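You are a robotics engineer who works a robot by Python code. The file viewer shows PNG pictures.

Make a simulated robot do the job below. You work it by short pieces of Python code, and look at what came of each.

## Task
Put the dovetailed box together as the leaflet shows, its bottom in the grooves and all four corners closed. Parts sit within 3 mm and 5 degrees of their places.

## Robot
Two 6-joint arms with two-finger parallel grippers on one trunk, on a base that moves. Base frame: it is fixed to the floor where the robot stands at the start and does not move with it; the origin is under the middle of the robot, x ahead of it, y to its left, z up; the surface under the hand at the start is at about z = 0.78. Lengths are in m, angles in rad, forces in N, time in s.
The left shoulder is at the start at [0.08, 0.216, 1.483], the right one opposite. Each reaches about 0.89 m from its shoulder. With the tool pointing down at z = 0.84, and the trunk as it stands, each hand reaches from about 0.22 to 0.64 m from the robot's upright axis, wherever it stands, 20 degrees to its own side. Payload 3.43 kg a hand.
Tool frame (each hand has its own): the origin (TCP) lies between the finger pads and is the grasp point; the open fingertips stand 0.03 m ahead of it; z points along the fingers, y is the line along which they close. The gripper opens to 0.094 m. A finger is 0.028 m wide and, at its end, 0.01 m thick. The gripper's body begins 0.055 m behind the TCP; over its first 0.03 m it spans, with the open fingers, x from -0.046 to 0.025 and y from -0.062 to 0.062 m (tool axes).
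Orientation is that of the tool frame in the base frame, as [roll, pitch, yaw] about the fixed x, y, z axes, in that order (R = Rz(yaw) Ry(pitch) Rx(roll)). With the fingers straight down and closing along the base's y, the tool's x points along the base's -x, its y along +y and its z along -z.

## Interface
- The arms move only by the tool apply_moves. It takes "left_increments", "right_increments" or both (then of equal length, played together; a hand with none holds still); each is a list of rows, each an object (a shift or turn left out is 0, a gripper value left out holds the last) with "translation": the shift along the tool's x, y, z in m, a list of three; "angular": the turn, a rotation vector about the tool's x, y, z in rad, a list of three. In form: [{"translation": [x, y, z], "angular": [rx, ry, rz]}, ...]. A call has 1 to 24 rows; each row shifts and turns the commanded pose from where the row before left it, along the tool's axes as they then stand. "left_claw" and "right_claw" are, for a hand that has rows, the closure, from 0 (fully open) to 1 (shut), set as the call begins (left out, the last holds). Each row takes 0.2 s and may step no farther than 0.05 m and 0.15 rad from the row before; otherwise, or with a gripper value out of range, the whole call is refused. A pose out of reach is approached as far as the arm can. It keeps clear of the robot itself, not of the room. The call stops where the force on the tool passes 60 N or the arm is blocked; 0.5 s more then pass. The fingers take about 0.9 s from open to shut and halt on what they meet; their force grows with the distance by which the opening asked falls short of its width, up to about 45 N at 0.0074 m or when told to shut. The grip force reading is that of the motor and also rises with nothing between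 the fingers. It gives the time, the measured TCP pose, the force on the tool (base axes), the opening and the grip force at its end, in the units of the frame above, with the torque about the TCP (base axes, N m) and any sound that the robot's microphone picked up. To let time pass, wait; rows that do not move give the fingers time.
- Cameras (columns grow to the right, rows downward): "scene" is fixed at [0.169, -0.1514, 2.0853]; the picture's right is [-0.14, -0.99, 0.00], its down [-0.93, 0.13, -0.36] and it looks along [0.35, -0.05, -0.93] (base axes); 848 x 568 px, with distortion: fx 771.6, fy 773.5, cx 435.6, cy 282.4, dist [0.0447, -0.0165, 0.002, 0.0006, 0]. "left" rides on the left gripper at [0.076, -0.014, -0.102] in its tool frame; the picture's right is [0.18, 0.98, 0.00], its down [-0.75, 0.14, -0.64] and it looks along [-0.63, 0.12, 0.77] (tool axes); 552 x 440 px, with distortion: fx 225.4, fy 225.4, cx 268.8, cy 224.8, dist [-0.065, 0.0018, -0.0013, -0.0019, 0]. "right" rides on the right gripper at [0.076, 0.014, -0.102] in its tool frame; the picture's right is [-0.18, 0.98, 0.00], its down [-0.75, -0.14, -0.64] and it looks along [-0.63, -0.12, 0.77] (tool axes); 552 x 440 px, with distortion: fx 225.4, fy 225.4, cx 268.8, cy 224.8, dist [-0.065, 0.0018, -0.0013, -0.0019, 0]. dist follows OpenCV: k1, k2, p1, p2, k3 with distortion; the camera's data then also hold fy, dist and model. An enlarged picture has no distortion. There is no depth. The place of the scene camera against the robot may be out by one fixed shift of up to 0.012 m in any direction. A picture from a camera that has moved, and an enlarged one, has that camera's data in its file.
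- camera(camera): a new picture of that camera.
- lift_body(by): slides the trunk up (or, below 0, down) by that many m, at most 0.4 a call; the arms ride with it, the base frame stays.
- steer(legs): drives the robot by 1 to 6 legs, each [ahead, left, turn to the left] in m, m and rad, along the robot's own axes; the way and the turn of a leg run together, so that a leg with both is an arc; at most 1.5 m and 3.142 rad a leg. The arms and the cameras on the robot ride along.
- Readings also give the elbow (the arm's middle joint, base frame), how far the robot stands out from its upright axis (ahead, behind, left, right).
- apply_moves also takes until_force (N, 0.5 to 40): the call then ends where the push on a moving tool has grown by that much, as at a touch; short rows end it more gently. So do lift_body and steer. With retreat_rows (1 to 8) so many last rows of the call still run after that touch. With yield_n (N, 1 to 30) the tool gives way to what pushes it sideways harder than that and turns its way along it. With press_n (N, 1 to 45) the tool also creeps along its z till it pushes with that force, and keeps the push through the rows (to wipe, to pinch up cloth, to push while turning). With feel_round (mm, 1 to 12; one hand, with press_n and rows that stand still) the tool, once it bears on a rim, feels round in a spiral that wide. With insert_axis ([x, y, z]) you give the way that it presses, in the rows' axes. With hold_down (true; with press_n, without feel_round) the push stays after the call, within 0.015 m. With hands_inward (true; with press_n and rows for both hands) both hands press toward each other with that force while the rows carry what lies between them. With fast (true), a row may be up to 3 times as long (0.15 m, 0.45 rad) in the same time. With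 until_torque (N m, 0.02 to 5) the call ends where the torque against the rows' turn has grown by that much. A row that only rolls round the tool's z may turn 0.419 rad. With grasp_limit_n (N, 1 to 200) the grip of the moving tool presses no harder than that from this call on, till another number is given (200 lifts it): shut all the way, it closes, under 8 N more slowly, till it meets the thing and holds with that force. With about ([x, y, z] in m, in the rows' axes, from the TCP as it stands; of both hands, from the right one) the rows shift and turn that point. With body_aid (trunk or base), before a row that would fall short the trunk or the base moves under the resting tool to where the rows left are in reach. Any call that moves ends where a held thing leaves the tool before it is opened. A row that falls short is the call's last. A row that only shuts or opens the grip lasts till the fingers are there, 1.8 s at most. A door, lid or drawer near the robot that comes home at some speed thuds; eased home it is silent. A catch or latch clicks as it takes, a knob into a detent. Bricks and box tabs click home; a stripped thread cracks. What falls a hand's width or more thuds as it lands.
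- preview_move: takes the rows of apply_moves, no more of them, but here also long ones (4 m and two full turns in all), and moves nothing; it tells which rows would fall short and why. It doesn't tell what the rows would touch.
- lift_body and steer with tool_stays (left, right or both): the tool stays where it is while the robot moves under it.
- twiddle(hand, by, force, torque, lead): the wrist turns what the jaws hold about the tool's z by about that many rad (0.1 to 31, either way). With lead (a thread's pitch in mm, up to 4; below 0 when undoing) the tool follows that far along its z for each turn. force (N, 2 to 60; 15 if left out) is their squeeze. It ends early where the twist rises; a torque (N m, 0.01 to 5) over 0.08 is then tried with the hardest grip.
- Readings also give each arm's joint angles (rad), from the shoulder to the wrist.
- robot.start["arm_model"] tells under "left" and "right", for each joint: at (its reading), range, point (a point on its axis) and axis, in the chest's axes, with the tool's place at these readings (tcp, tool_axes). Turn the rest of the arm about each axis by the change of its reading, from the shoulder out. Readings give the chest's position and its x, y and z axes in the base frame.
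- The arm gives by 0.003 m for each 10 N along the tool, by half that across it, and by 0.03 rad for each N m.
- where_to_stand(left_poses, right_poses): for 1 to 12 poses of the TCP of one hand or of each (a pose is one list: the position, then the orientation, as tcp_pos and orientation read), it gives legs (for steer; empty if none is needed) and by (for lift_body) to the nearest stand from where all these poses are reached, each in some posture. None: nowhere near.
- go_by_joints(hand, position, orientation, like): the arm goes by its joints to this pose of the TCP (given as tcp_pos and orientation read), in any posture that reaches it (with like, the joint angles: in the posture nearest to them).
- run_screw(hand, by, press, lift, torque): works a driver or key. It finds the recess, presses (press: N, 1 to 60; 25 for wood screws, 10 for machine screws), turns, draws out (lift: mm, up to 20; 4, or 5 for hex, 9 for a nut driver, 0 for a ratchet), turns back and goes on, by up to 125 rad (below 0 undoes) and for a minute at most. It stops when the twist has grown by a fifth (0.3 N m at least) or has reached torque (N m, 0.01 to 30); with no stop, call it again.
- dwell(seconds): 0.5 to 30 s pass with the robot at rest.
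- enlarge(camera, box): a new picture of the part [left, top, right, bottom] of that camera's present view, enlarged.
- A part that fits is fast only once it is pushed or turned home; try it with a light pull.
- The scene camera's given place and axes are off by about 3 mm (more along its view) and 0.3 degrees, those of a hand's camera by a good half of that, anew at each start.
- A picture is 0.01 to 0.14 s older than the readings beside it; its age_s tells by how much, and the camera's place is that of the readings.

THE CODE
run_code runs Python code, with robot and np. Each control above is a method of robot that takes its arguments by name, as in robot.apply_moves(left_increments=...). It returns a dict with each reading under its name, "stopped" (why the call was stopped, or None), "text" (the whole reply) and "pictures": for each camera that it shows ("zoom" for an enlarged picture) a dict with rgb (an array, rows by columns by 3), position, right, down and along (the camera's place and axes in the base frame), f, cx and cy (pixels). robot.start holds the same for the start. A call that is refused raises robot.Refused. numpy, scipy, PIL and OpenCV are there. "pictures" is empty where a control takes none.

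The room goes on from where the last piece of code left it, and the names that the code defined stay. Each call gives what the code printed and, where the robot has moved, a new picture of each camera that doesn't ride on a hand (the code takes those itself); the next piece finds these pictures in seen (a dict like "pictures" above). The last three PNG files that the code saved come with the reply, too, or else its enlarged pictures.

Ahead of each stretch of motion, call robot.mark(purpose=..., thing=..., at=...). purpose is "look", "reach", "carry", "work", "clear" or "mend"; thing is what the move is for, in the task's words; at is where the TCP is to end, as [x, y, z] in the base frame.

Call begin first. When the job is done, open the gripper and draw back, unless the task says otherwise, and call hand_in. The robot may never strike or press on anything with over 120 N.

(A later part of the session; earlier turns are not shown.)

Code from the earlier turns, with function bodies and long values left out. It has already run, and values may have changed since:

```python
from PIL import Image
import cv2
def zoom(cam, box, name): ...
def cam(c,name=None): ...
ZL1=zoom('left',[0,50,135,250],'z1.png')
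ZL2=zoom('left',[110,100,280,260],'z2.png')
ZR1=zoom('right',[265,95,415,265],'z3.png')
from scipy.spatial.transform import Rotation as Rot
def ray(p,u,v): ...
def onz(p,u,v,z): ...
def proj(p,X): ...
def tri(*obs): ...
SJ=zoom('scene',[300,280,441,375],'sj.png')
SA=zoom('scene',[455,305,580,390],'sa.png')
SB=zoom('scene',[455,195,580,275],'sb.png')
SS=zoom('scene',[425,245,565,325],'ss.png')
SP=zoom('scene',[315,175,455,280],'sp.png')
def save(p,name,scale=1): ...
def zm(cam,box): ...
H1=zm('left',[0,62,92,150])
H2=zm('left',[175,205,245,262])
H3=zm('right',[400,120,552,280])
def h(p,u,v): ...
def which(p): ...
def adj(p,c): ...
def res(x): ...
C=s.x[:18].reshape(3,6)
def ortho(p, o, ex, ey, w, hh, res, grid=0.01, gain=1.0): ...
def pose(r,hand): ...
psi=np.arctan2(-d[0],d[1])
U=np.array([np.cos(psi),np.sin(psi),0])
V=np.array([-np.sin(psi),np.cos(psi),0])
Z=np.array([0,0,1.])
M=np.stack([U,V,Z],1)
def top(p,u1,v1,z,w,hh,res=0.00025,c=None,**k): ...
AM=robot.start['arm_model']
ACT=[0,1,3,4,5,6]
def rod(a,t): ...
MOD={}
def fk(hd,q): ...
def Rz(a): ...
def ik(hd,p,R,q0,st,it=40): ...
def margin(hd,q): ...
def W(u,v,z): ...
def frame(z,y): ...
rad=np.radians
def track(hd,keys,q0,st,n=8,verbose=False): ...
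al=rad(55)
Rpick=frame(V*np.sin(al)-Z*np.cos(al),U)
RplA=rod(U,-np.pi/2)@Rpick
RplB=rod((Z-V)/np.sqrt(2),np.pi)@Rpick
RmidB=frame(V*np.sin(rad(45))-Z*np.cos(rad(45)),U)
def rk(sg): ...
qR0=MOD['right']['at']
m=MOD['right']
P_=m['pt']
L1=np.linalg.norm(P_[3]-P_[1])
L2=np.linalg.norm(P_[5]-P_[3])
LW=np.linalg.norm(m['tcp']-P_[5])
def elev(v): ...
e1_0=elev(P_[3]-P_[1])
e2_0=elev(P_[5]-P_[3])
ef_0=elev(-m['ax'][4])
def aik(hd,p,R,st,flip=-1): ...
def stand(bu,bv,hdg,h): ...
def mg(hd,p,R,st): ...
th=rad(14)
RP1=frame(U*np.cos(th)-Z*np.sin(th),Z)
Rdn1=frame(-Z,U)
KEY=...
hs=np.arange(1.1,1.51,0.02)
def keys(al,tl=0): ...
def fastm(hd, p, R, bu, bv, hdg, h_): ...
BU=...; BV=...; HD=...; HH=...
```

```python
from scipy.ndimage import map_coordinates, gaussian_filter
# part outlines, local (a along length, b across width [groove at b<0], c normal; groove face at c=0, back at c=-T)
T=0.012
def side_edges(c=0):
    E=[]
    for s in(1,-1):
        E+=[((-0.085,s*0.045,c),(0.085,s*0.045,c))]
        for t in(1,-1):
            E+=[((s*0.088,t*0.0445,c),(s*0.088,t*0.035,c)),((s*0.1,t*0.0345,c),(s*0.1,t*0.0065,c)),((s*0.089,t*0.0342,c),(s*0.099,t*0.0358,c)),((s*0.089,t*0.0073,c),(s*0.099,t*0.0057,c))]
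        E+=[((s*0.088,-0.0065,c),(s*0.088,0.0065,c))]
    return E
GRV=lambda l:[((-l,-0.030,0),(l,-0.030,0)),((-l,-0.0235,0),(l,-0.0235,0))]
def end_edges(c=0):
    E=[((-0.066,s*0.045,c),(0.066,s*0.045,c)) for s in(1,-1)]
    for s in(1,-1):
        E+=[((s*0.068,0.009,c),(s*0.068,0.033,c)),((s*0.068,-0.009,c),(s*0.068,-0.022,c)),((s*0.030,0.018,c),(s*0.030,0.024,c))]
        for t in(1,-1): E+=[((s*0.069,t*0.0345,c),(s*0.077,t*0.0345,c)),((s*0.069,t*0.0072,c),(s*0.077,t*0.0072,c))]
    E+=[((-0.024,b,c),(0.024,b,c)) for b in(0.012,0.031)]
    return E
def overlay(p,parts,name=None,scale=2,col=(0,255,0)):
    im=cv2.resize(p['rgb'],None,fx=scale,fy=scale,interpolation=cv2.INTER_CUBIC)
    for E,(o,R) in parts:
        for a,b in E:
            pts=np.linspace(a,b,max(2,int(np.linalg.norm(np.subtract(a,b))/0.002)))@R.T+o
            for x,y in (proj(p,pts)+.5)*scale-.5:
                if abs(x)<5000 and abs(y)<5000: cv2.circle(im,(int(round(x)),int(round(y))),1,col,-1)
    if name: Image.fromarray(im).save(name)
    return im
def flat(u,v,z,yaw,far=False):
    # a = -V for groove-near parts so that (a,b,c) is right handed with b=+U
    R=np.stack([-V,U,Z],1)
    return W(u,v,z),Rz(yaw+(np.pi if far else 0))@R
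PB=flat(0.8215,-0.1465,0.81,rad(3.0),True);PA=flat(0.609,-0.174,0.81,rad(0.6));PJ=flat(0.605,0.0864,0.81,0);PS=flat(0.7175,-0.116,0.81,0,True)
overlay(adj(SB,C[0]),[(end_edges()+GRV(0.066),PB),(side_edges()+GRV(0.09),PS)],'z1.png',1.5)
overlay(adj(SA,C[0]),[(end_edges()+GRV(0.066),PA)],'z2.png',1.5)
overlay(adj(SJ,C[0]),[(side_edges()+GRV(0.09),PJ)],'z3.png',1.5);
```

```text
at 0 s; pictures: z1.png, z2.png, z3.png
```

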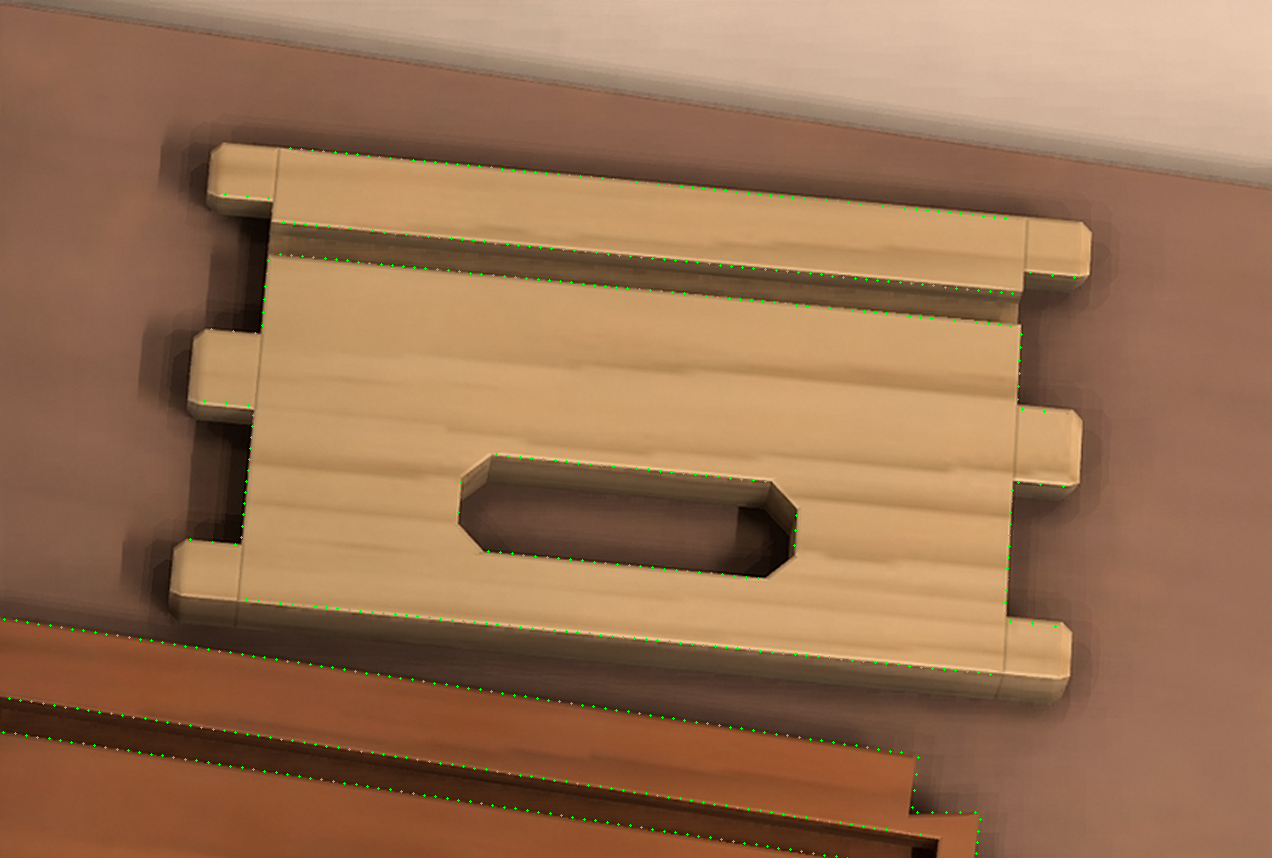

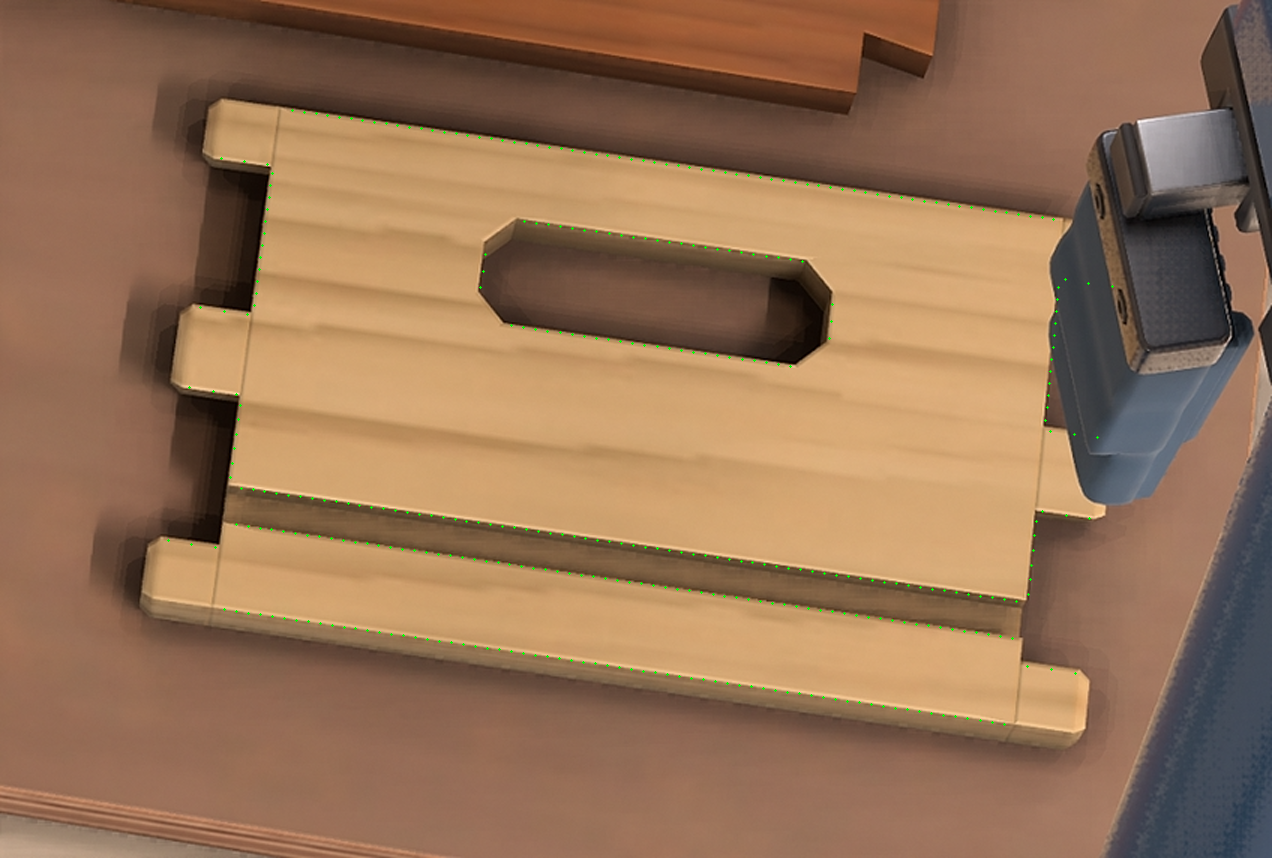

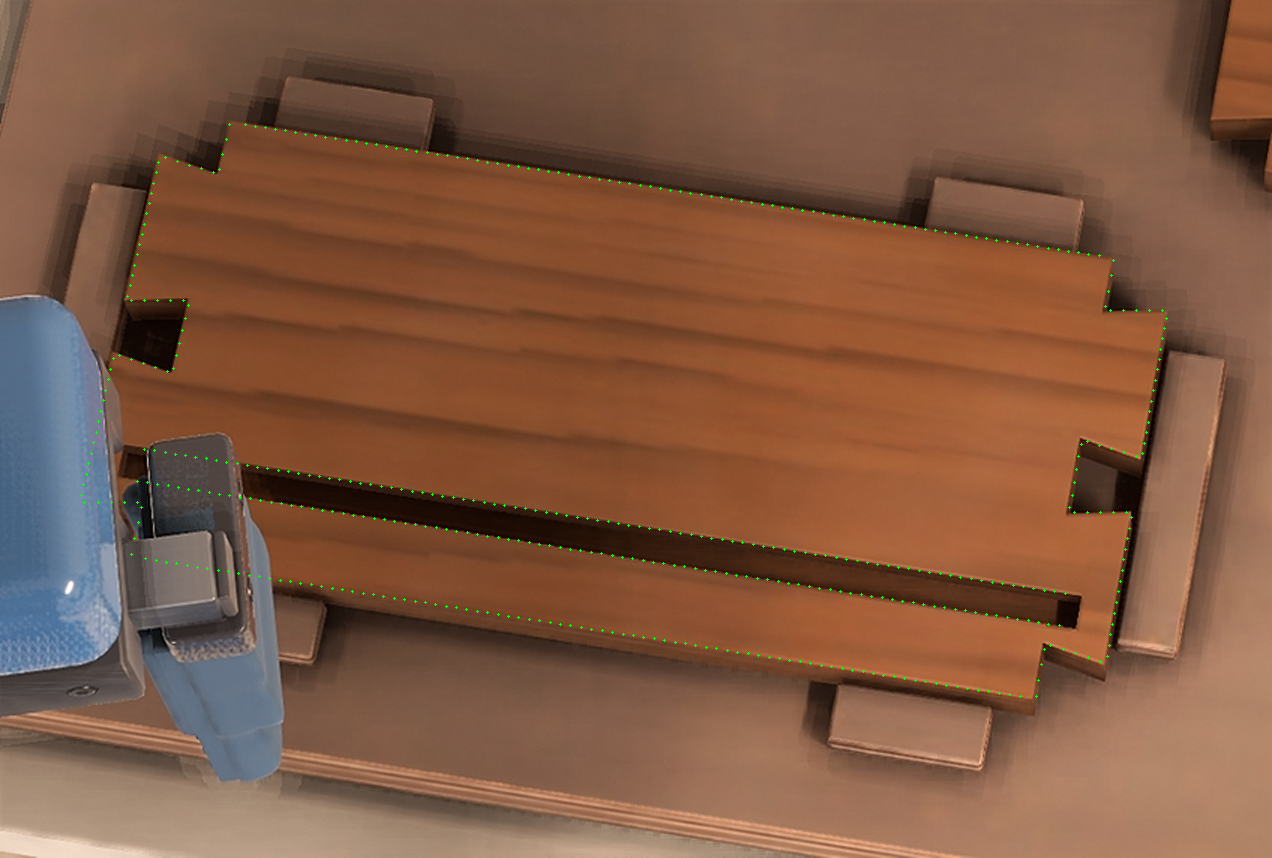

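```python
al=rad(58)
def endgrip(P,sgn=-1,clear=0.001,ac=0.045):
    # tool pose for an end lying at P; finger's low corner ac from the middle toward the right
    o,R=P; a=R[:,0]*np.sign(R[:,0]@V); b=np.cross(a,Z)
    Rt=frame(a*np.sin(al)-Z*np.cos(al),b)
    corner=o-a*ac+Z*(-T+clear)
    return corner-Rt@[-0.014,0,0.03],Rt
def rel(A,B): return A[1].T@(B[0]-A[0]),A[1].T@B[1]
def mul(A,B): return A[0]+A[1]@B[0],A[1]@B[1]
def inv(A): return -A[1].T@A[0],A[1].T
def up(A,dz): return A[0]+Z*dz,A[1]
def sh(A,d): return A[0]+np.array(d),A[1]
def endseat(PJ,left):
    o,R=PJ; b=R[:,1]; v=np.cross(R[:,2],b); n=-v if left else v
    return o-n*0.088+R[:,2]*0.068,np.stack([np.cross(b,n),b,n],1)
gB=endgrip(PB);gA=endgrip(PA)
tL=mul(endseat(PJ,True),rel(PB,gB));tR=mul(endseat(PJ,False),rel(PA,gA))
for g in(gB,gA,tL,tR): print(g[0]@M,g[1][:,2]@M,g[1][:,0]@M)
th=rad(15);RP1=frame(U*np.cos(th)-Z*np.sin(th),Z)
def scoop(u_tip,v,zlow,R=None):
    R=RP1 if R is None else R
    return W(u_tip,v,zlow)-R@[0,-0.057,0.0275],R
gP=scoop(0.7265,0.0917,0.798);print(gP[0]@M)
K={'B':('right',*gB),'L':('right',*tL),'Lup':('right',*up(tL,.03)),'A':('right',*gA),'R':('right',*tR),'Rup':('right',*up(tR,.03)),'P':('left',*gP),'Pin':('left',W(.578,.087,.97),Rdn1),'Pup':('left',W(.578,.087,1.125),Rdn1),'top':('left',W(.605,.087,.98),Rdn1)}
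BU,BV,HD,HH=np.meshgrid(np.arange(-0.05,0.12,0.005),np.arange(-0.25,0.0,0.005),rad(np.arange(20,46,2.5)),np.arange(1.1,1.511,0.02),indexing='ij')
mm={k:fastm(*v,BU,BV,HD,HH).max(-1) for k,v in K.items()};t=np.min(list(mm.values()),0)
for j in np.argsort(-t.ravel())[:8]:
    i=np.unravel_index(j,t.shape);print('%.3f'%t[i],np.round([BU[i][0],BV[i][0],np.degrees(HD[i][0])],3),{k:round(float(mm[k][i]),2) for k in K})
for h_ in np.arange(1.1,1.52,0.05): print('%.2f'%h_,{k:round(float(fastm(*v,0.03,-0.14,rad(35),h_)),2) for k,v in K.items()})
```

```text
[ 0.8248 -0.2094  0.8268] [-0.0444  0.8469 -0.5299] [-0.0277  0.5292  0.848 ]
[ 0.6097 -0.237   0.8268] [-0.0089  0.848  -0.5299] [-0.0055  0.5299  0.848 ]
[0.605  0.1576 0.941 ] [ 0.      0.5299 -0.848 ] [ 0.     -0.848  -0.5299]
[0.605  0.0152 0.941 ] [-0.     -0.5299 -0.848 ] [ 0.      0.848  -0.5299]
[0.7147 0.0917 0.8602]
0.138 [ 0.035 -0.14  37.5  ] {'B': 0.15, 'L': 0.47, 'Lup': 0.46, 'A': 0.26, 'R': 0.14, 'Rup': 0.14, 'P': 0.38, 'Pin': 0.19, 'Pup': 0.18, 'top': 0.15}
0.138 [ 0.04  -0.145 37.5  ] {'B': 0.15, 'L': 0.47, 'Lup': 0.46, 'A': 0.27, 'R': 0.14, 'Rup': 0.14, 'P': 0.4, 'Pin': 0.2, 'Pup': 0.16, 'top': 0.15}
0.135 [ 0.035 -0.135 37.5  ] {'B': 0.14, 'L': 0.46, 'Lup': 0.47, 'A': 0.26, 'R': 0.15, 'Rup': 0.14, 'P': 0.38, 'Pin': 0.19, 'Pup': 0.18, 'top': 0.15}
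0.134 [ 0.045 -0.15  37.5  ] {'B': 0.17, 'L': 0.47, 'Lup': 0.46, 'A': 0.27, 'R': 0.14, 'Rup': 0.13, 'P': 0.41, 'Pin': 0.21, 'Pup': 0.15, 'top': 0.16}
0.132 [ 0.045 -0.165 40.   ] {'B': 0.17, 'L': 0.47, 'Lup': 0.46, 'A': 0.28, 'R': 0.13, 'Rup': 0.13, 'P': 0.38, 'Pin': 0.19, 'Pup': 0.18, 'top': 0.15}
0.131 [ 0.04  -0.125 35.   ] {'B': 0.14, 'L': 0.46, 'Lup': 0.47, 'A': 0.26, 'R': 0.16, 'Rup': 0.13, 'P': 0.42, 'Pin': 0.22, 'Pup': 0.13, 'top': 0.18}
0.131 [ 0.04 -0.13 35.  ] {'B': 0.14, 'L': 0.46, 'Lup': 0.46, 'A': 0.26, 'R': 0.14, 'Rup': 0.14, 'P': 0.42, 'Pin': 0.22, 'Pup': 0.13, 'top': 0.18}
0.131 [ 0.04 -0.14 37.5 ] {'B': 0.14, 'L': 0.46, 'Lup': 0.47, 'A': 0.26, 'R': 0.15, 'Rup': 0.13, 'P': 0.4, 'Pin': 0.2, 'Pup': 0.16, 'top': 0.15}
1.10 {'B': 0.13, 'L': -0.08, 'Lup': -0.13, 'A': -0.16, 'R': -0.64, 'Rup': -0.67, 'P': 0.4, 'Pin': -0.3, 'Pup': -0.39, 'top': -0.2}
1.15 {'B': 0.09, 'L': 0.01, 'Lup': -0.05, 'A': -0.11, 'R': -0.58, 'Rup': -0.62, 'P': 0.34, 'Pin': -0.24, 'Pup': -0.39, 'top': -0.15}
1.20 {'B': -0.05, 'L': 0.11, 'Lup': 0.05, 'A': -0.05, 'R': -0.5, 'Rup': -0.55, 'P': 0.23, 'Pin': -0.15, 'Pup': -0.36, 'top': -0.07}
1.25 {'B': -0.17, 'L': 0.22, 'Lup': 0.15, 'A': 0.02, 'R': -0.4, 'Rup': -0.46, 'P': 0.06, 'Pin': -0.06, 'Pup': -0.31, 'top': 0.02}
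1.30 {'B': -0.17, 'L': 0.34, 'Lup': 0.26, 'A': 0.1, 'R': -0.3, 'Rup': -0.36, 'P': -0.13, 'Pin': 0.05, 'Pup': -0.24, 'top': 0.13}
1.35 {'B': -0.17, 'L': 0.45, 'Lup': 0.38, 'A': 0.19, 'R': -0.18, 'Rup': -0.25, 'P': -0.17, 'Pin': 0.18, 'Pup': -0.16, 'top': 0.12}
1.40 {'B': -0.17, 'L': 0.39, 'Lup': 0.43, 'A': 0.25, 'R': -0.05, 'Rup': -0.13, 'P': -0.17, 'Pin': 0.16, 'Pup': -0.07, 'top': 0.04}
1.45 {'B': -0.17, 'L': 0.32, 'Lup': 0.37, 'A': 0.08, 'R': 0.11, 'Rup': 0.01, 'P': -0.17, 'Pin': 0.06, 'Pup': 0.04, 'top': -0.17}
1.50 {'B': -0.17, 'L': 0.22, 'Lup': 0.28, 'A': -0.17, 'R': 0.0, 'Rup': 0.11, 'P': -0.17, 'Pin': -0.17, 'Pup': 0.16, 'top': -0.17}
at 0 s; pictures: none, as the robot has not moved
```

```python
LAST=[robot.start]
def st_now(r=None):
    r=r or LAST[0];ax=np.array(r['chest axes']);c=r['chest position']
    return [c[0],c[1],r['robot x, y, heading'][2],c[2]]
def cur(hd): return pose(LAST[0],hd)
def note(r,show=True):
    LAST[0]=r
    if show:
        print('t',r['t'],'stopped',r['stopped'],'chest z',r['chest position'][2])
        for hd in('left','right'):
            p,R=pose(r,hd);print(' ',hd,'uvz',p@M,'F',np.round(np.array(r[hd+'_force'])@M,1),'M',np.round(np.array(r[hd+'_moment'])@M,2),'w',r[hd+'_width'],'g',r[hd+'_grasp_force'],'q',np.round(r[hd+'_joint angles'],2))
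        for k in r:
            if k not in robot.start and k!='pictures': print('  ',k,r[k])
    return r
from scipy.spatial.transform import Slerp, RotationSpline
from scipy.interpolate import CubicSpline, PchipInterpolator
def path(ps,n=None,vt=0.04,vr=0.13,smooth=True):
    # poses through the waypoints ps (first = start), eased at both ends
    d=np.array([max(np.linalg.norm(b[0]-a[0])/vt,np.linalg.norm(Rot.from_matrix(a[1].T@b[1]).as_rotvec())/vr,1e-3) for a,b in zip(ps[:-1],ps[1:])])
    s=np.r_[0,np.cumsum(d)]
    fp=PchipInterpolator(s,np.array([p[0] for p in ps])) if smooth else (lambda x:np.array([np.interp(x,s,np.array([p[0] for p in ps])[:,i]) for i in range(3)]).T)
    fr=Slerp(s,Rot.from_matrix(np.array([p[1] for p in ps])))
    x=np.linspace(0,s[-1],400);P=fp(x);Rm=fr(x)
    c=np.r_[0,np.cumsum(np.maximum(np.linalg.norm(np.diff(P,axis=0),axis=1)/vt,(Rm[:-1].inv()*Rm[1:]).magnitude()/vr)+1e-9)]
    if n is None: n=max(1,int(np.ceil(c[-1]+ (1 if c[-1]>3 else 0))))
    w=np.ones(n)
    if n>3: w[0]=w[-1]=0.5
    xs=np.interp(np.cumsum(w)/w.sum()*c[-1],c,x);xs=np.clip(xs,0,s[-1])
    return [ps[0]]+list(zip(fp(xs),fr(xs).as_matrix()))
def rows(pl):
    return [{'translation':[float(x) for x in a[1].T@(b[0]-a[0])],'angular':[float(x) for x in Rot.from_matrix(a[1].T@b[1]).as_rotvec()]} for a,b in zip(pl[:-1],pl[1:])]
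def check(hd,pl,st,verbose=False):
    qs=[aik(hd,*p,st) for p in pl]
    if any(q is None for q in qs): print(hd,'UNREACH',[i for i,q in enumerate(qs) if q is None]);return
    qs=np.array(qs);ms=np.array([margin(hd,q) for q in qs])
    print(hd,'n',len(pl)-1,'min margins',np.round(ms[1:].min(0),2),'maxstep',np.round(np.abs(np.diff(qs,axis=0)).max(),2),'end',np.round(qs[-1][ACT],2))
    if verbose: print(np.round(qs[:,ACT],2))
    return qs
ST=stand(0.04,-0.14,psi+rad(36),1.4828);print(ST)
def rode(hd,st):
    p,R=pose(robot.start,hd);B=Rz(st[2]);return B@p+[st[0],st[1],st[3]-1.4828],B@R
preP=sh(gP,-0.03*RP1[:,2]+Z*0.02)
dzb=1.4828-1.115
check('right',path([rode('right',ST),up(gB,0.035+dzb)]),ST,True)
check('left',path([rode('left',ST),up(preP,dzb)]),ST,True)
RP1
```

```text
[np.float64(-0.0034147024351711326), np.float64(-0.1455621510121338), np.float64(0.32656444874279006), 1.4828]
right n 19 min margins [ 1.05  1.29  0.9   1.78 -0.21  1.28] maxstep 0.13 end [ 0.82  0.87  1.02  1.08 -1.93  1.72]
[[ 0.52  0.29  1.69 -0.   -1.98 -0.52]
 [ 0.53  0.32  1.67  0.02 -2.02 -0.47]
 [ 0.55  0.38  1.61  0.07 -2.07 -0.36]
 [ 0.57  0.44  1.55  0.12 -2.12 -0.24]
 [ 0.59  0.49  1.48  0.17 -2.15 -0.13]
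 [ 0.61  0.55  1.42  0.24 -2.18 -0.01]
 [ 0.63  0.59  1.35  0.3  -2.2   0.12]
 [ 0.65  0.64  1.29  0.37 -2.21  0.24]
 [ 0.67  0.68  1.23  0.45 -2.21  0.37]
 [ 0.68  0.72  1.17  0.52 -2.21  0.5 ]
 [ 0.7   0.76  1.11  0.59 -2.2   0.62]
 [ 0.72  0.79  1.07  0.66 -2.18  0.75]
 [ 0.74  0.82  1.03  0.73 -2.16  0.88]
 [ 0.75  0.84  1.    0.79 -2.14  1.  ]
 [ 0.77  0.86  0.98  0.86 -2.11  1.13]
 [ 0.78  0.87  0.97  0.92 -2.08  1.26]
 [ 0.79  0.87  0.97  0.97 -2.04  1.39]
 [ 0.81  0.87  0.98  1.02 -2.    1.52]
 [ 0.81  0.87  1.    1.06 -1.96  1.65]
 [ 0.82  0.87  1.02  1.08 -1.93  1.72]]
left n 20 min margins [1.15 1.51 0.86 2.39 0.03 1.41] maxstep 0.18 end [-0.61  0.53  1.55  0.03 -0.76 -1.6 ]
[[-0.46  0.35  1.64 -0.   -1.99  0.46]
 [-0.48  0.35  1.65 -0.04 -1.98  0.42]
 [-0.52  0.37  1.66 -0.11 -1.95  0.33]
 [-0.55  0.38  1.67 -0.17 -1.91  0.25]
 [-0.59  0.39  1.68 -0.23 -1.87  0.16]
 [-0.62  0.4   1.68 -0.29 -1.83  0.07]
 [-0.64  0.4   1.69 -0.34 -1.77 -0.01]
 [-0.67  0.41  1.7  -0.38 -1.71 -0.1 ]
 [-0.68  0.41  1.7  -0.42 -1.65 -0.19]
 [-0.7   0.41  1.7  -0.44 -1.58 -0.28]
 [-0.71  0.41  1.71 -0.46 -1.5  -0.37]
 [-0.71  0.41  1.71 -0.47 -1.42 -0.46]
 [-0.71  0.41  1.7  -0.47 -1.34 -0.55]
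 [-0.71  0.42  1.7  -0.45 -1.25 -0.65]
 [-0.7   0.42  1.69 -0.43 -1.17 -0.76]
 [-0.69  0.43  1.68 -0.38 -1.08 -0.88]
 [-0.68  0.44  1.66 -0.33 -1.   -1.01]
 [-0.66  0.46  1.64 -0.25 -0.92 -1.15]
 [-0.64  0.48  1.61 -0.16 -0.85 -1.32]
 [-0.62  0.51  1.57 -0.04 -0.79 -1.5 ]
 [-0.61  0.53  1.55  0.03 -0.76 -1.6 ]]
at 0 s; pictures: none, as the robot has not moved
```

```python
def wfk(hd,q,st):
    x,R,_,_=fk(hd,q);B=Rz(st[2]);return B@x+[st[0],st[1],st[3]],B@R
def jpath(hd,ps,st,n=None,vt=0.042,vr=0.135):
    qs=np.array([aik(hd,*p,st) for p in ps])
    F=[wfk(hd,q,st) for q in qs];err=np.array([p[0]-f[0] for p,f in zip(ps,F)])
    d=np.abs(np.diff(qs,axis=0)).max(1)+1e-3;s=np.r_[0,np.cumsum(d)]
    fq=PchipInterpolator(s,qs);fe=PchipInterpolator(s,err)
    x=np.linspace(0,s[-1],60);dense=[]
    for xi in x:
        p,R=wfk(hd,fq(xi),st);dense.append((p+fe(xi),R))
    dense[0]=ps[0];dense[-1]=ps[-1]
    return path(dense,n,vt,vr)
r0=robot.start['robot x, y, heading'];w_=ST[2]-r0[2];dd=Rz(-r0[2])[:2,:2]@(np.array(ST[:2])-r0[:2])
A_=np.array([[np.sin(w_),-(1-np.cos(w_))],[1-np.cos(w_),np.sin(w_)]])/w_
leg=[*np.linalg.solve(A_,dd),w_];print(leg)
robot.mark(purpose='reach',thing='box parts on the mat',at=[float(x) for x in rode('right',ST)[0]])
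r=note(robot.steer(legs=[[float(x) for x in leg]]));print(r['text'])
```

```text
[np.float64(-0.027242840291469065), np.float64(-0.1413463827524581), np.float64(0.32556444874279006)]
t 2.1 stopped None chest z 1.4825
  left uvz [0.4321 0.162  1.0438] F [0.4 0.  0.3] M [ 0.01 -0.01  0.01] w 0.0939 g 0.1 q [-0.46  0.34  0.    1.65  0.   -1.99  0.46]
  right uvz [ 0.6741 -0.2147  1.0343] F [-0.1 -0.1  0. ] M [-0.01  0.03  0.  ] w 0.0942 g 0.0 q [ 0.52  0.29  0.    1.7   0.   -1.99 -0.52]
t: 2.1
left_tcp_pos: [0.4607, 0.0263, 1.0438]
left_orientation: [3.141, 0.001, -2.808]
left_force: [0.4, -0.1, 0.3]
left_moment: [0.01, -0.01, 0.01]
left_width: 0.0939
left_grasp_force: 0.1
left_joint angles: [-0.459, 0.344, 0.0, 1.649, 0.0, -1.993, 0.459]
left_elbow: [0.1565, 0.0666, 1.1534]
right_tcp_pos: [0.5798, -0.4053, 1.0343]
right_orientation: [3.14, 0.0, -2.807]
right_force: [-0.1, -0.1, 0.0]
right_moment: [0.0, 0.03, 0.0]
right_width: 0.0942
right_grasp_force: 0.0
right_joint angles: [0.518, 0.288, 0.0, 1.698, 0.0, -1.986, -0.518]
right_elbow: [0.2786, -0.3447, 1.147]
trunk travel left (down, up): [-0.814, 0.026]
robot x, y, heading: [-0.0031, -0.1454, 0.332]
stands out: [0.546, 0.364, 0.383, 0.499]
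chest position: [-0.0023, -0.146, 1.4825]
chest axes: [[0.9451, 0.3267, 0.0001], [-0.3267, 0.9451, 0.0015], [0.0004, -0.0014, 1.0]]
at 2 s; pictures: scene
```

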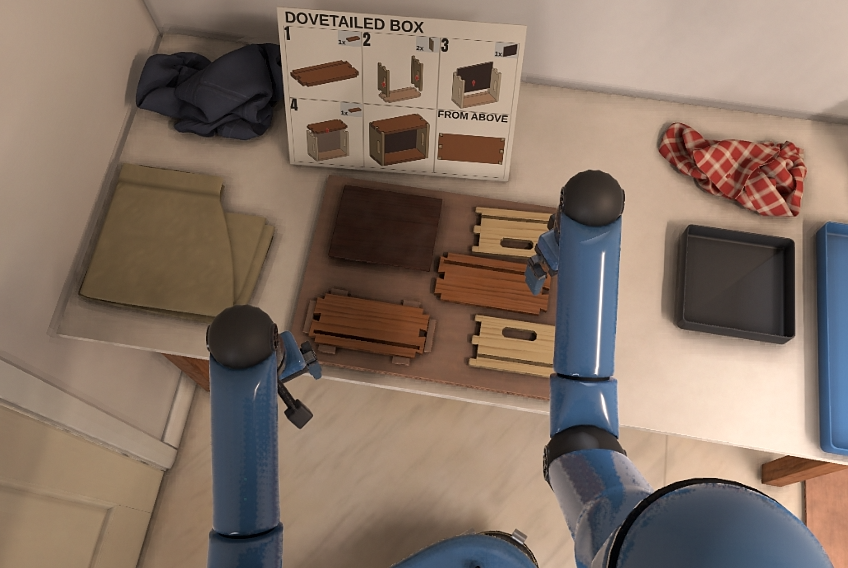

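```python
def shot(c,box=None):
    p=dict(robot.camera(camera=c)['pictures'][c] if box is None else zm(c,[int(b) for b in box]))
    p['cam']=c
    if c!='scene': p['tool']=cur(c)
    return p
CAL={'scene':C[0].copy(),'left':np.zeros(6),'right':np.zeros(6)}
for i,hd in((1,'left'),(2,'right')):
    R_=pose(robot.start,hd)[1];CAL[hd]=np.r_[R_.T@C[i,:3],R_.T@C[i,3:]]
def cal(p,c=None):
    c=CAL[p['cam']] if c is None else c
    if p['cam']=='scene': return adj(p,c)
    R=p['tool'][1];return adj(p,np.r_[R@c[:3],R@c[3:]])
def look(c,pts,pad=6,minw=None):
    p=shot(c);uv=proj(cal(p),np.array(pts));H,Wd=p['rgb'].shape[:2]
    lo=uv.min(0)-pad;hi=uv.max(0)+pad;cc=(lo+hi)/2;sz=np.maximum(hi-lo,np.array([Wd,H])/6)
    lo=np.maximum(cc-sz/2,0);hi=np.minimum(cc+sz/2,[Wd,H])
    return shot(c,[lo[0],lo[1],hi[0],hi[1]])
def corners(P,l,w=0.045,t=T): return [P[0]+P[1]@[a,b,c] for a in(-l,l) for b in(-w,w) for c in(0,-t)]
for p in(SJ,SA,SB,SS,SP): p['cam']='scene'
for p in(ZL1,ZL2,H1,H2): p['cam']='left';p['tool']=pose(robot.start,'left')
for p in(ZR1,H3): p['cam']='right';p['tool']=pose(robot.start,'right')
ES=side_edges()+GRV(0.09);EE=end_edges()+GRV(0.066)
a1=look('left',corners(PJ,.1));a2=look('right',corners(PA,.08)+corners(PS,.1));a3=look('right',corners(PJ,.1));SJ2=look('scene',corners(PJ,.1))
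PARTS=lambda:[(EE,PA),(EE,PB),(ES,PS),(ES,PJ)]
overlay(cal(a1),PARTS(),'z1.png');overlay(cal(a2),PARTS(),'z2.png');overlay(cal(a3),PARTS(),'z3.png')
ST=st_now();dzb=ST[3]-1.115
plR=jpath('right',[cur('right'),up(gB,0.035+dzb)],ST,22);plL=jpath('left',[cur('left'),up(preP,dzb)],ST,22)
check('right',plR,ST);check('left',plL,ST)
print(robot.preview_move(left_increments=rows(plL),right_increments=rows(plR))['text'])
```

```text
right n 22 min margins [1.04 1.3  0.89 1.78 0.02 1.28] maxstep 0.11 end [ 0.83  0.86  1.03  1.08 -1.94  1.72]
left n 22 min margins [1.25 1.5  0.92 2.83 0.05 1.4 ] maxstep 0.1 end [-0.61  0.53  1.55  0.03 -0.76 -1.6 ]
every row is in reach
at 2 s; pictures: scene, z1.png, z2.png, z3.png
```

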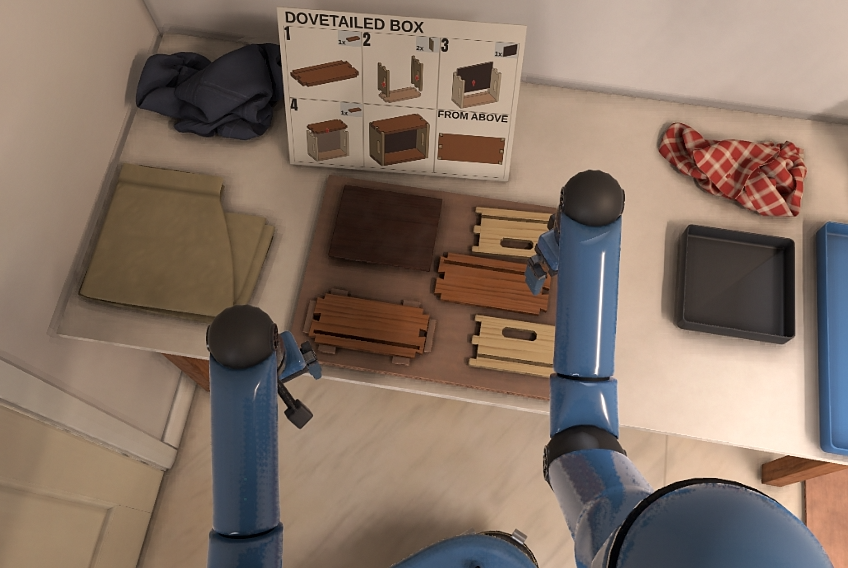

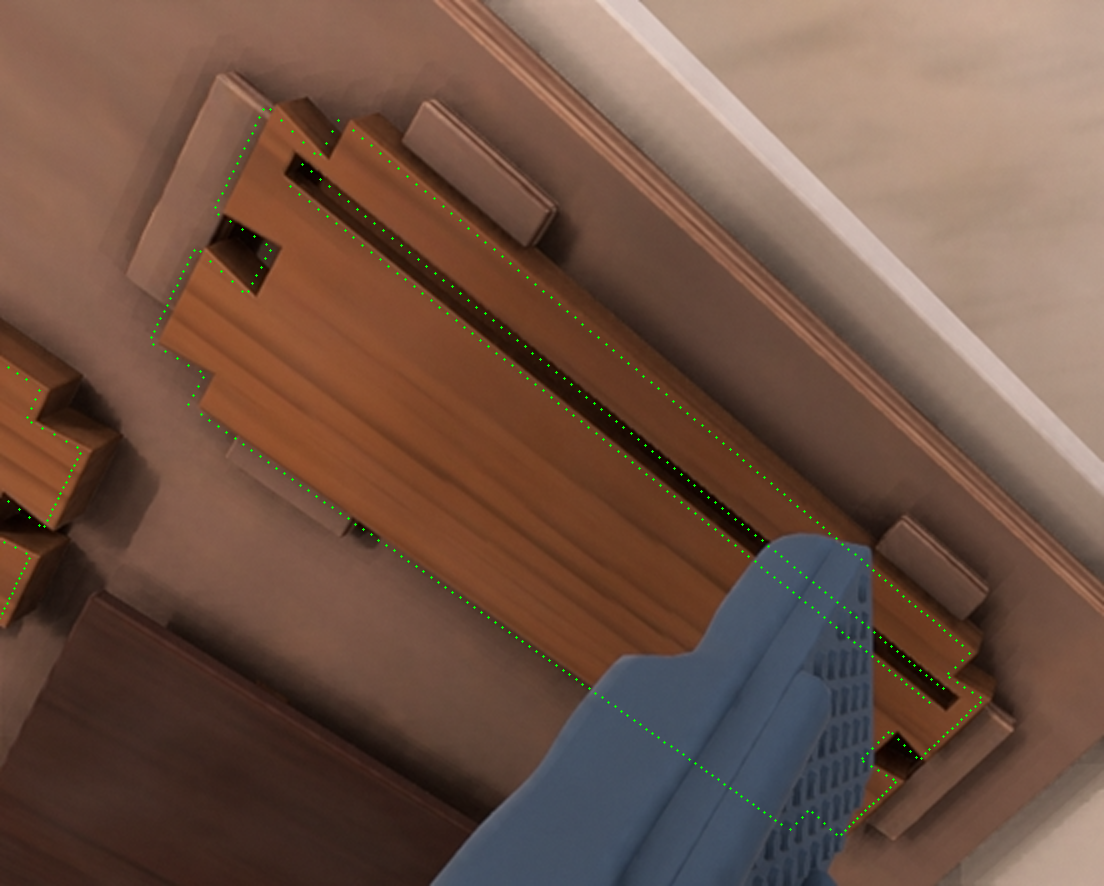

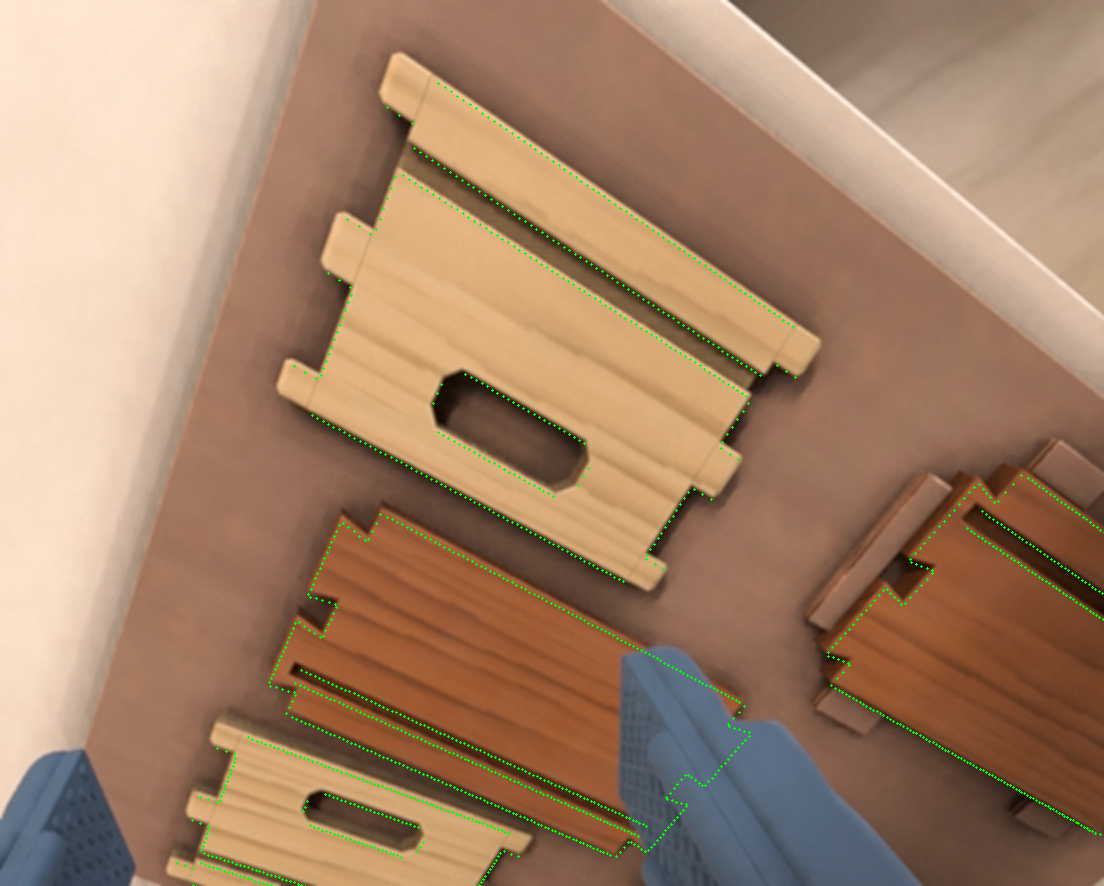

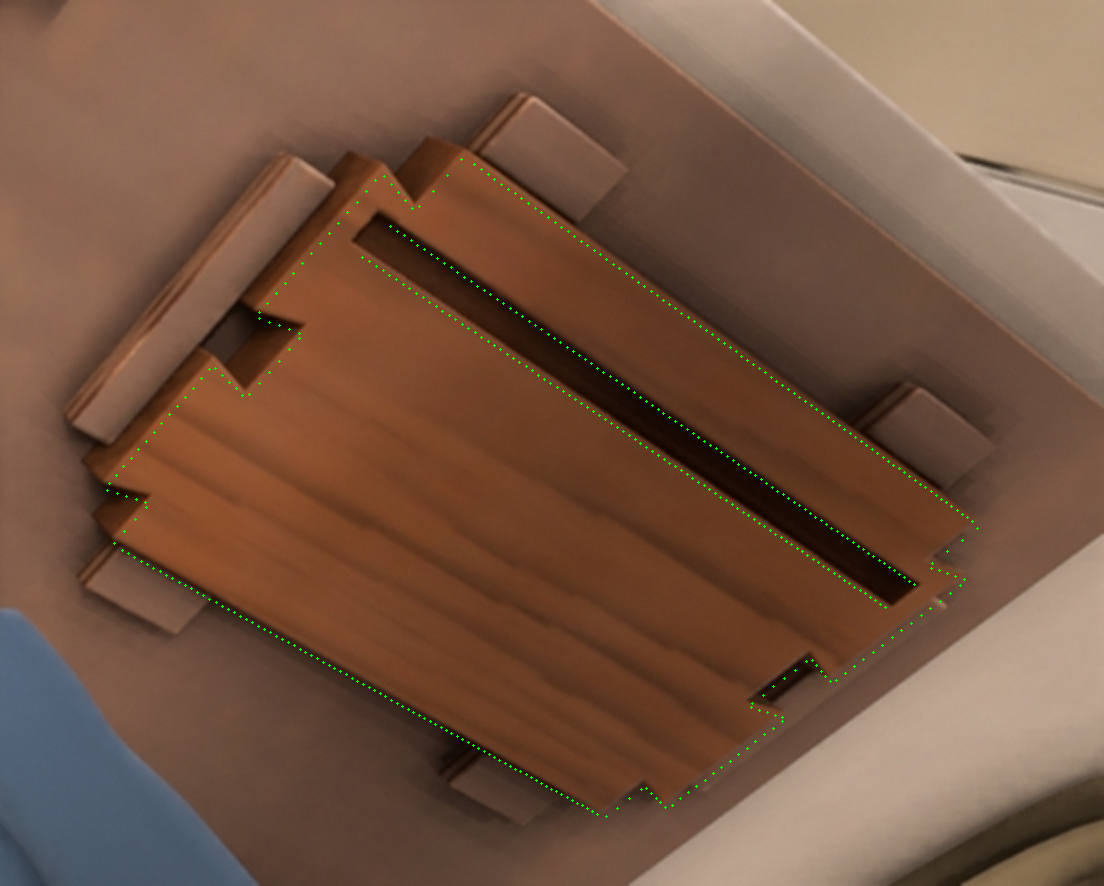

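```python
def mark(purpose,thing,p): robot.mark(purpose=purpose,thing=thing,at=[float(x) for x in p])
mark('reach','bottom panel and far end board',preP[0])
r=note(robot.apply_moves(left_increments=rows(plL),right_increments=rows(plR)))
assert r['stopped'] is None
b0=shot('right');b1=look('right',corners(PJ,.1)+corners(PB,.08)+corners(PA,.08))
print(rel(up(gB,0.035+dzb),cur('right'))[0],rel(up(preP,dzb),cur('left'))[0])
r=note(robot.lift_body(by=float(1.135-r['chest position'][2])))
save(shot('left'),'z1.png',2);save(shot('right'),'z2.png',2)
```

```text
t 6.9 stopped None chest z 1.481
  left uvz [0.684  0.0941 1.2568] F [-0.2 -0.2 -0.1] M [-0.01  0.02 -0.02] w 0.0939 g 0.1 q [-0.61  0.53  0.    1.55  0.03 -0.77 -1.6 ]
  right uvz [ 0.824  -0.2082  1.2313] F [ 0.  -0.1  0.3] M [0.02 0.01 0.  ] w 0.0942 g 0.1 q [ 0.83  0.86  0.    1.02  1.08 -1.94  1.72]
   left joints allow a turn about the tool's z of [1.396, -4.538]
   right joints allow a turn about the tool's z of [1.222, -4.712]
[ 0.0024 -0.0007 -0.    ] [ 0.0024  0.0009 -0.002 ]
t 11.5 stopped None chest z 1.1358
  left uvz [0.6847 0.0936 0.9126] F [-0.4 -0.  -0.1] M [-0.02 -0.02  0.  ] w 0.0939 g 0.0 q [-0.61  0.53  0.    1.55  0.03 -0.78 -1.6 ]
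  right uvz [ 0.8247 -0.2091  0.8849] F [-0.9  0.   0.6] M [0.02 0.02 0.  ] w 0.0942 g 0.1 q [ 0.83  0.87  0.    1.03  1.08 -1.94  1.72]
at 12 s; pictures: scene, z1.png, z2.png
```

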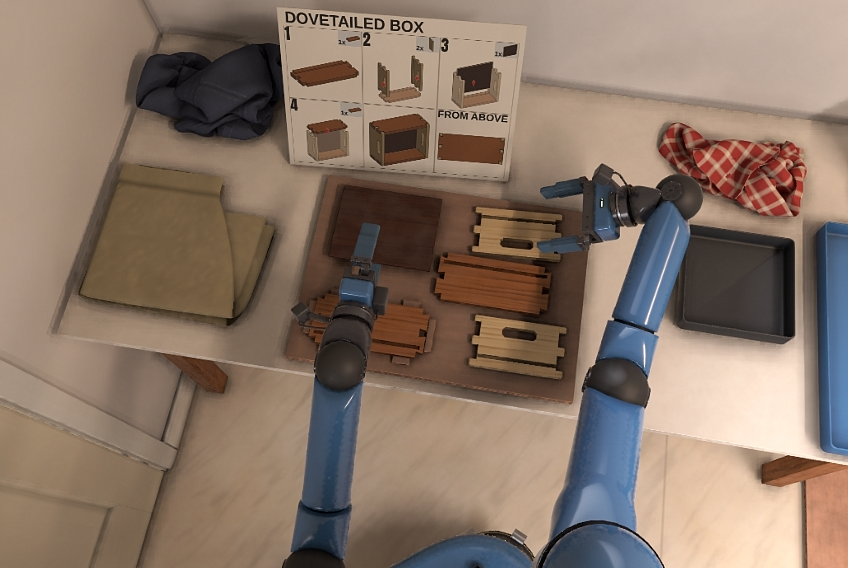

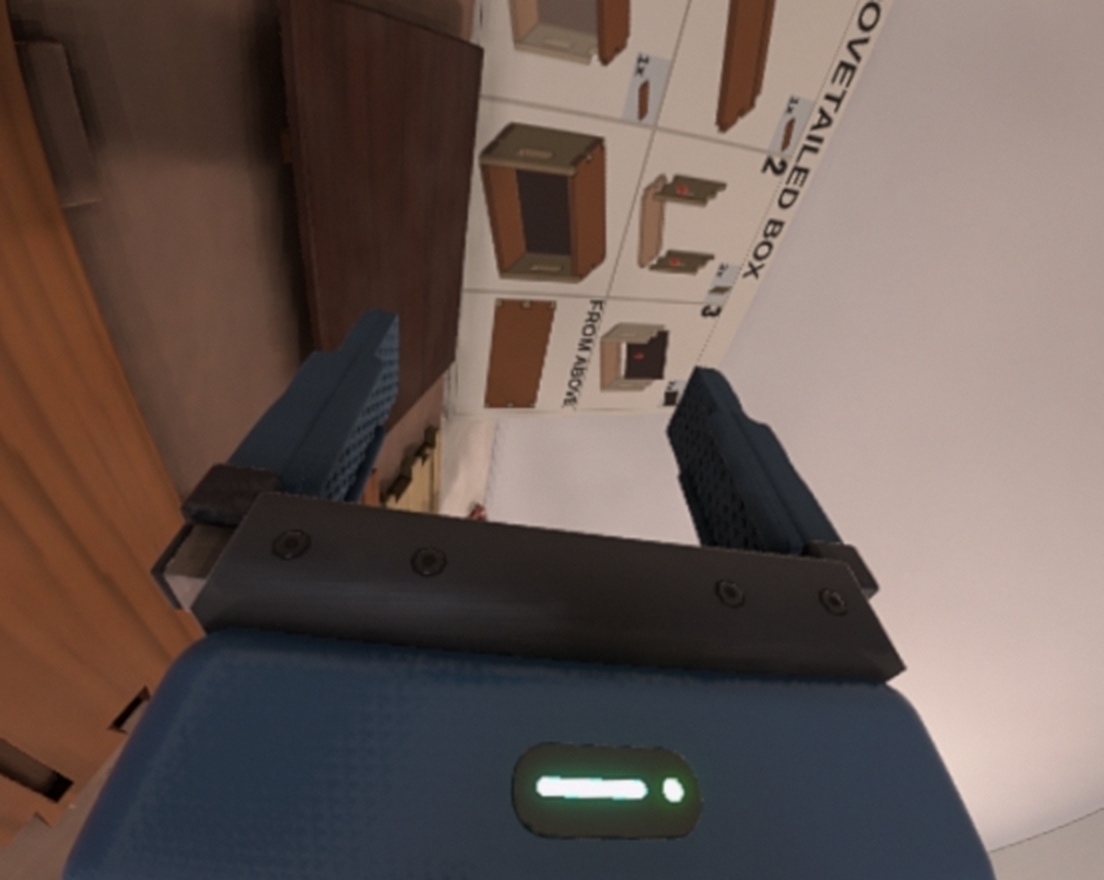

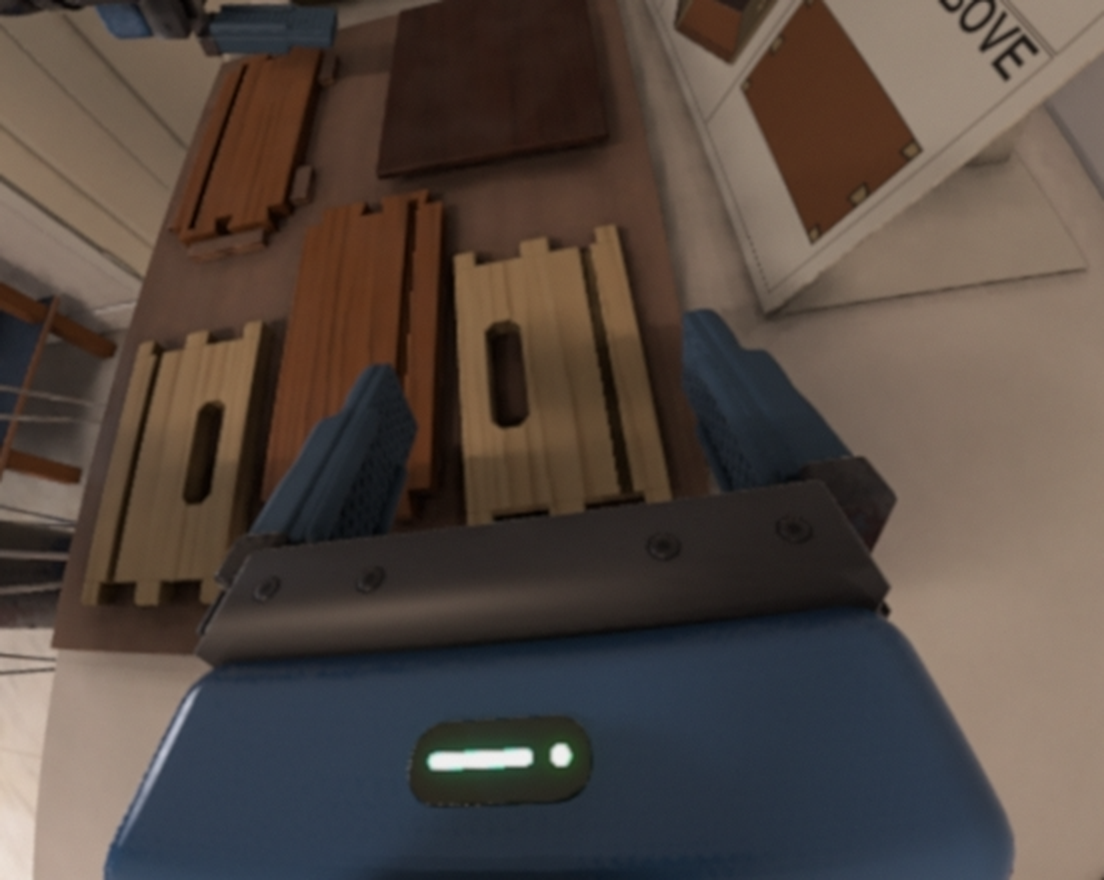

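```python
def pan_edges(P=None):
    E=[]
    for c in(0,):
        E+=[((-0.09,s*0.0715,c),(0.09,s*0.0715,c)) for s in(1,-1)]+[((s*0.0915,-0.07,c),(s*0.0915,0.07,c)) for s in(1,-1)]
    return E
PP=flat(0.7932,0.0917,0.8155,0)
def fing_edges(w):
    E=[]
    for s in(1,-1):
        y=s*w/2
        E+=[((-0.014,y,0.03),(0.014,y,0.03)),((0.014,y,0.0),(0.014,y,0.03)),((-0.014,y,0.0),(-0.014,y,0.03)),((0.014,y,0.03),(0.014,y+s*0.01,0.03)),((0.014,y+s*0.01,0.0),(0.014,y+s*0.01,0.03))]
    return E
c1=shot('left',[110,0,250,200]);c2=shot('right',[150,100,400,275]);c3=shot('right',[70,0,320,140]);c4=shot('left',[115,40,185,110]);c5=shot('right',[30,140,200,320])
EP=pan_edges()
def ov(p,name,hd=None,extra=[],scale=2,gain=1):
    q=cal(p)
    if gain!=1: q['rgb']=np.clip(q['rgb']*float(gain),0,255).astype(np.uint8)
    return overlay(q,PARTS()+[(EP,PP)]+extra+([(fing_edges(LAST[0][hd+'_width']),cur(hd))] if hd else []),name,scale)
ov(c1,'z1.png','left',gain=2);ov(c2,'z2.png','right',gain=1.4);ov(c3,'z3.png','left',gain=1.6);
```

```text
at 12 s; pictures: z1.png, z2.png, z3.png
```

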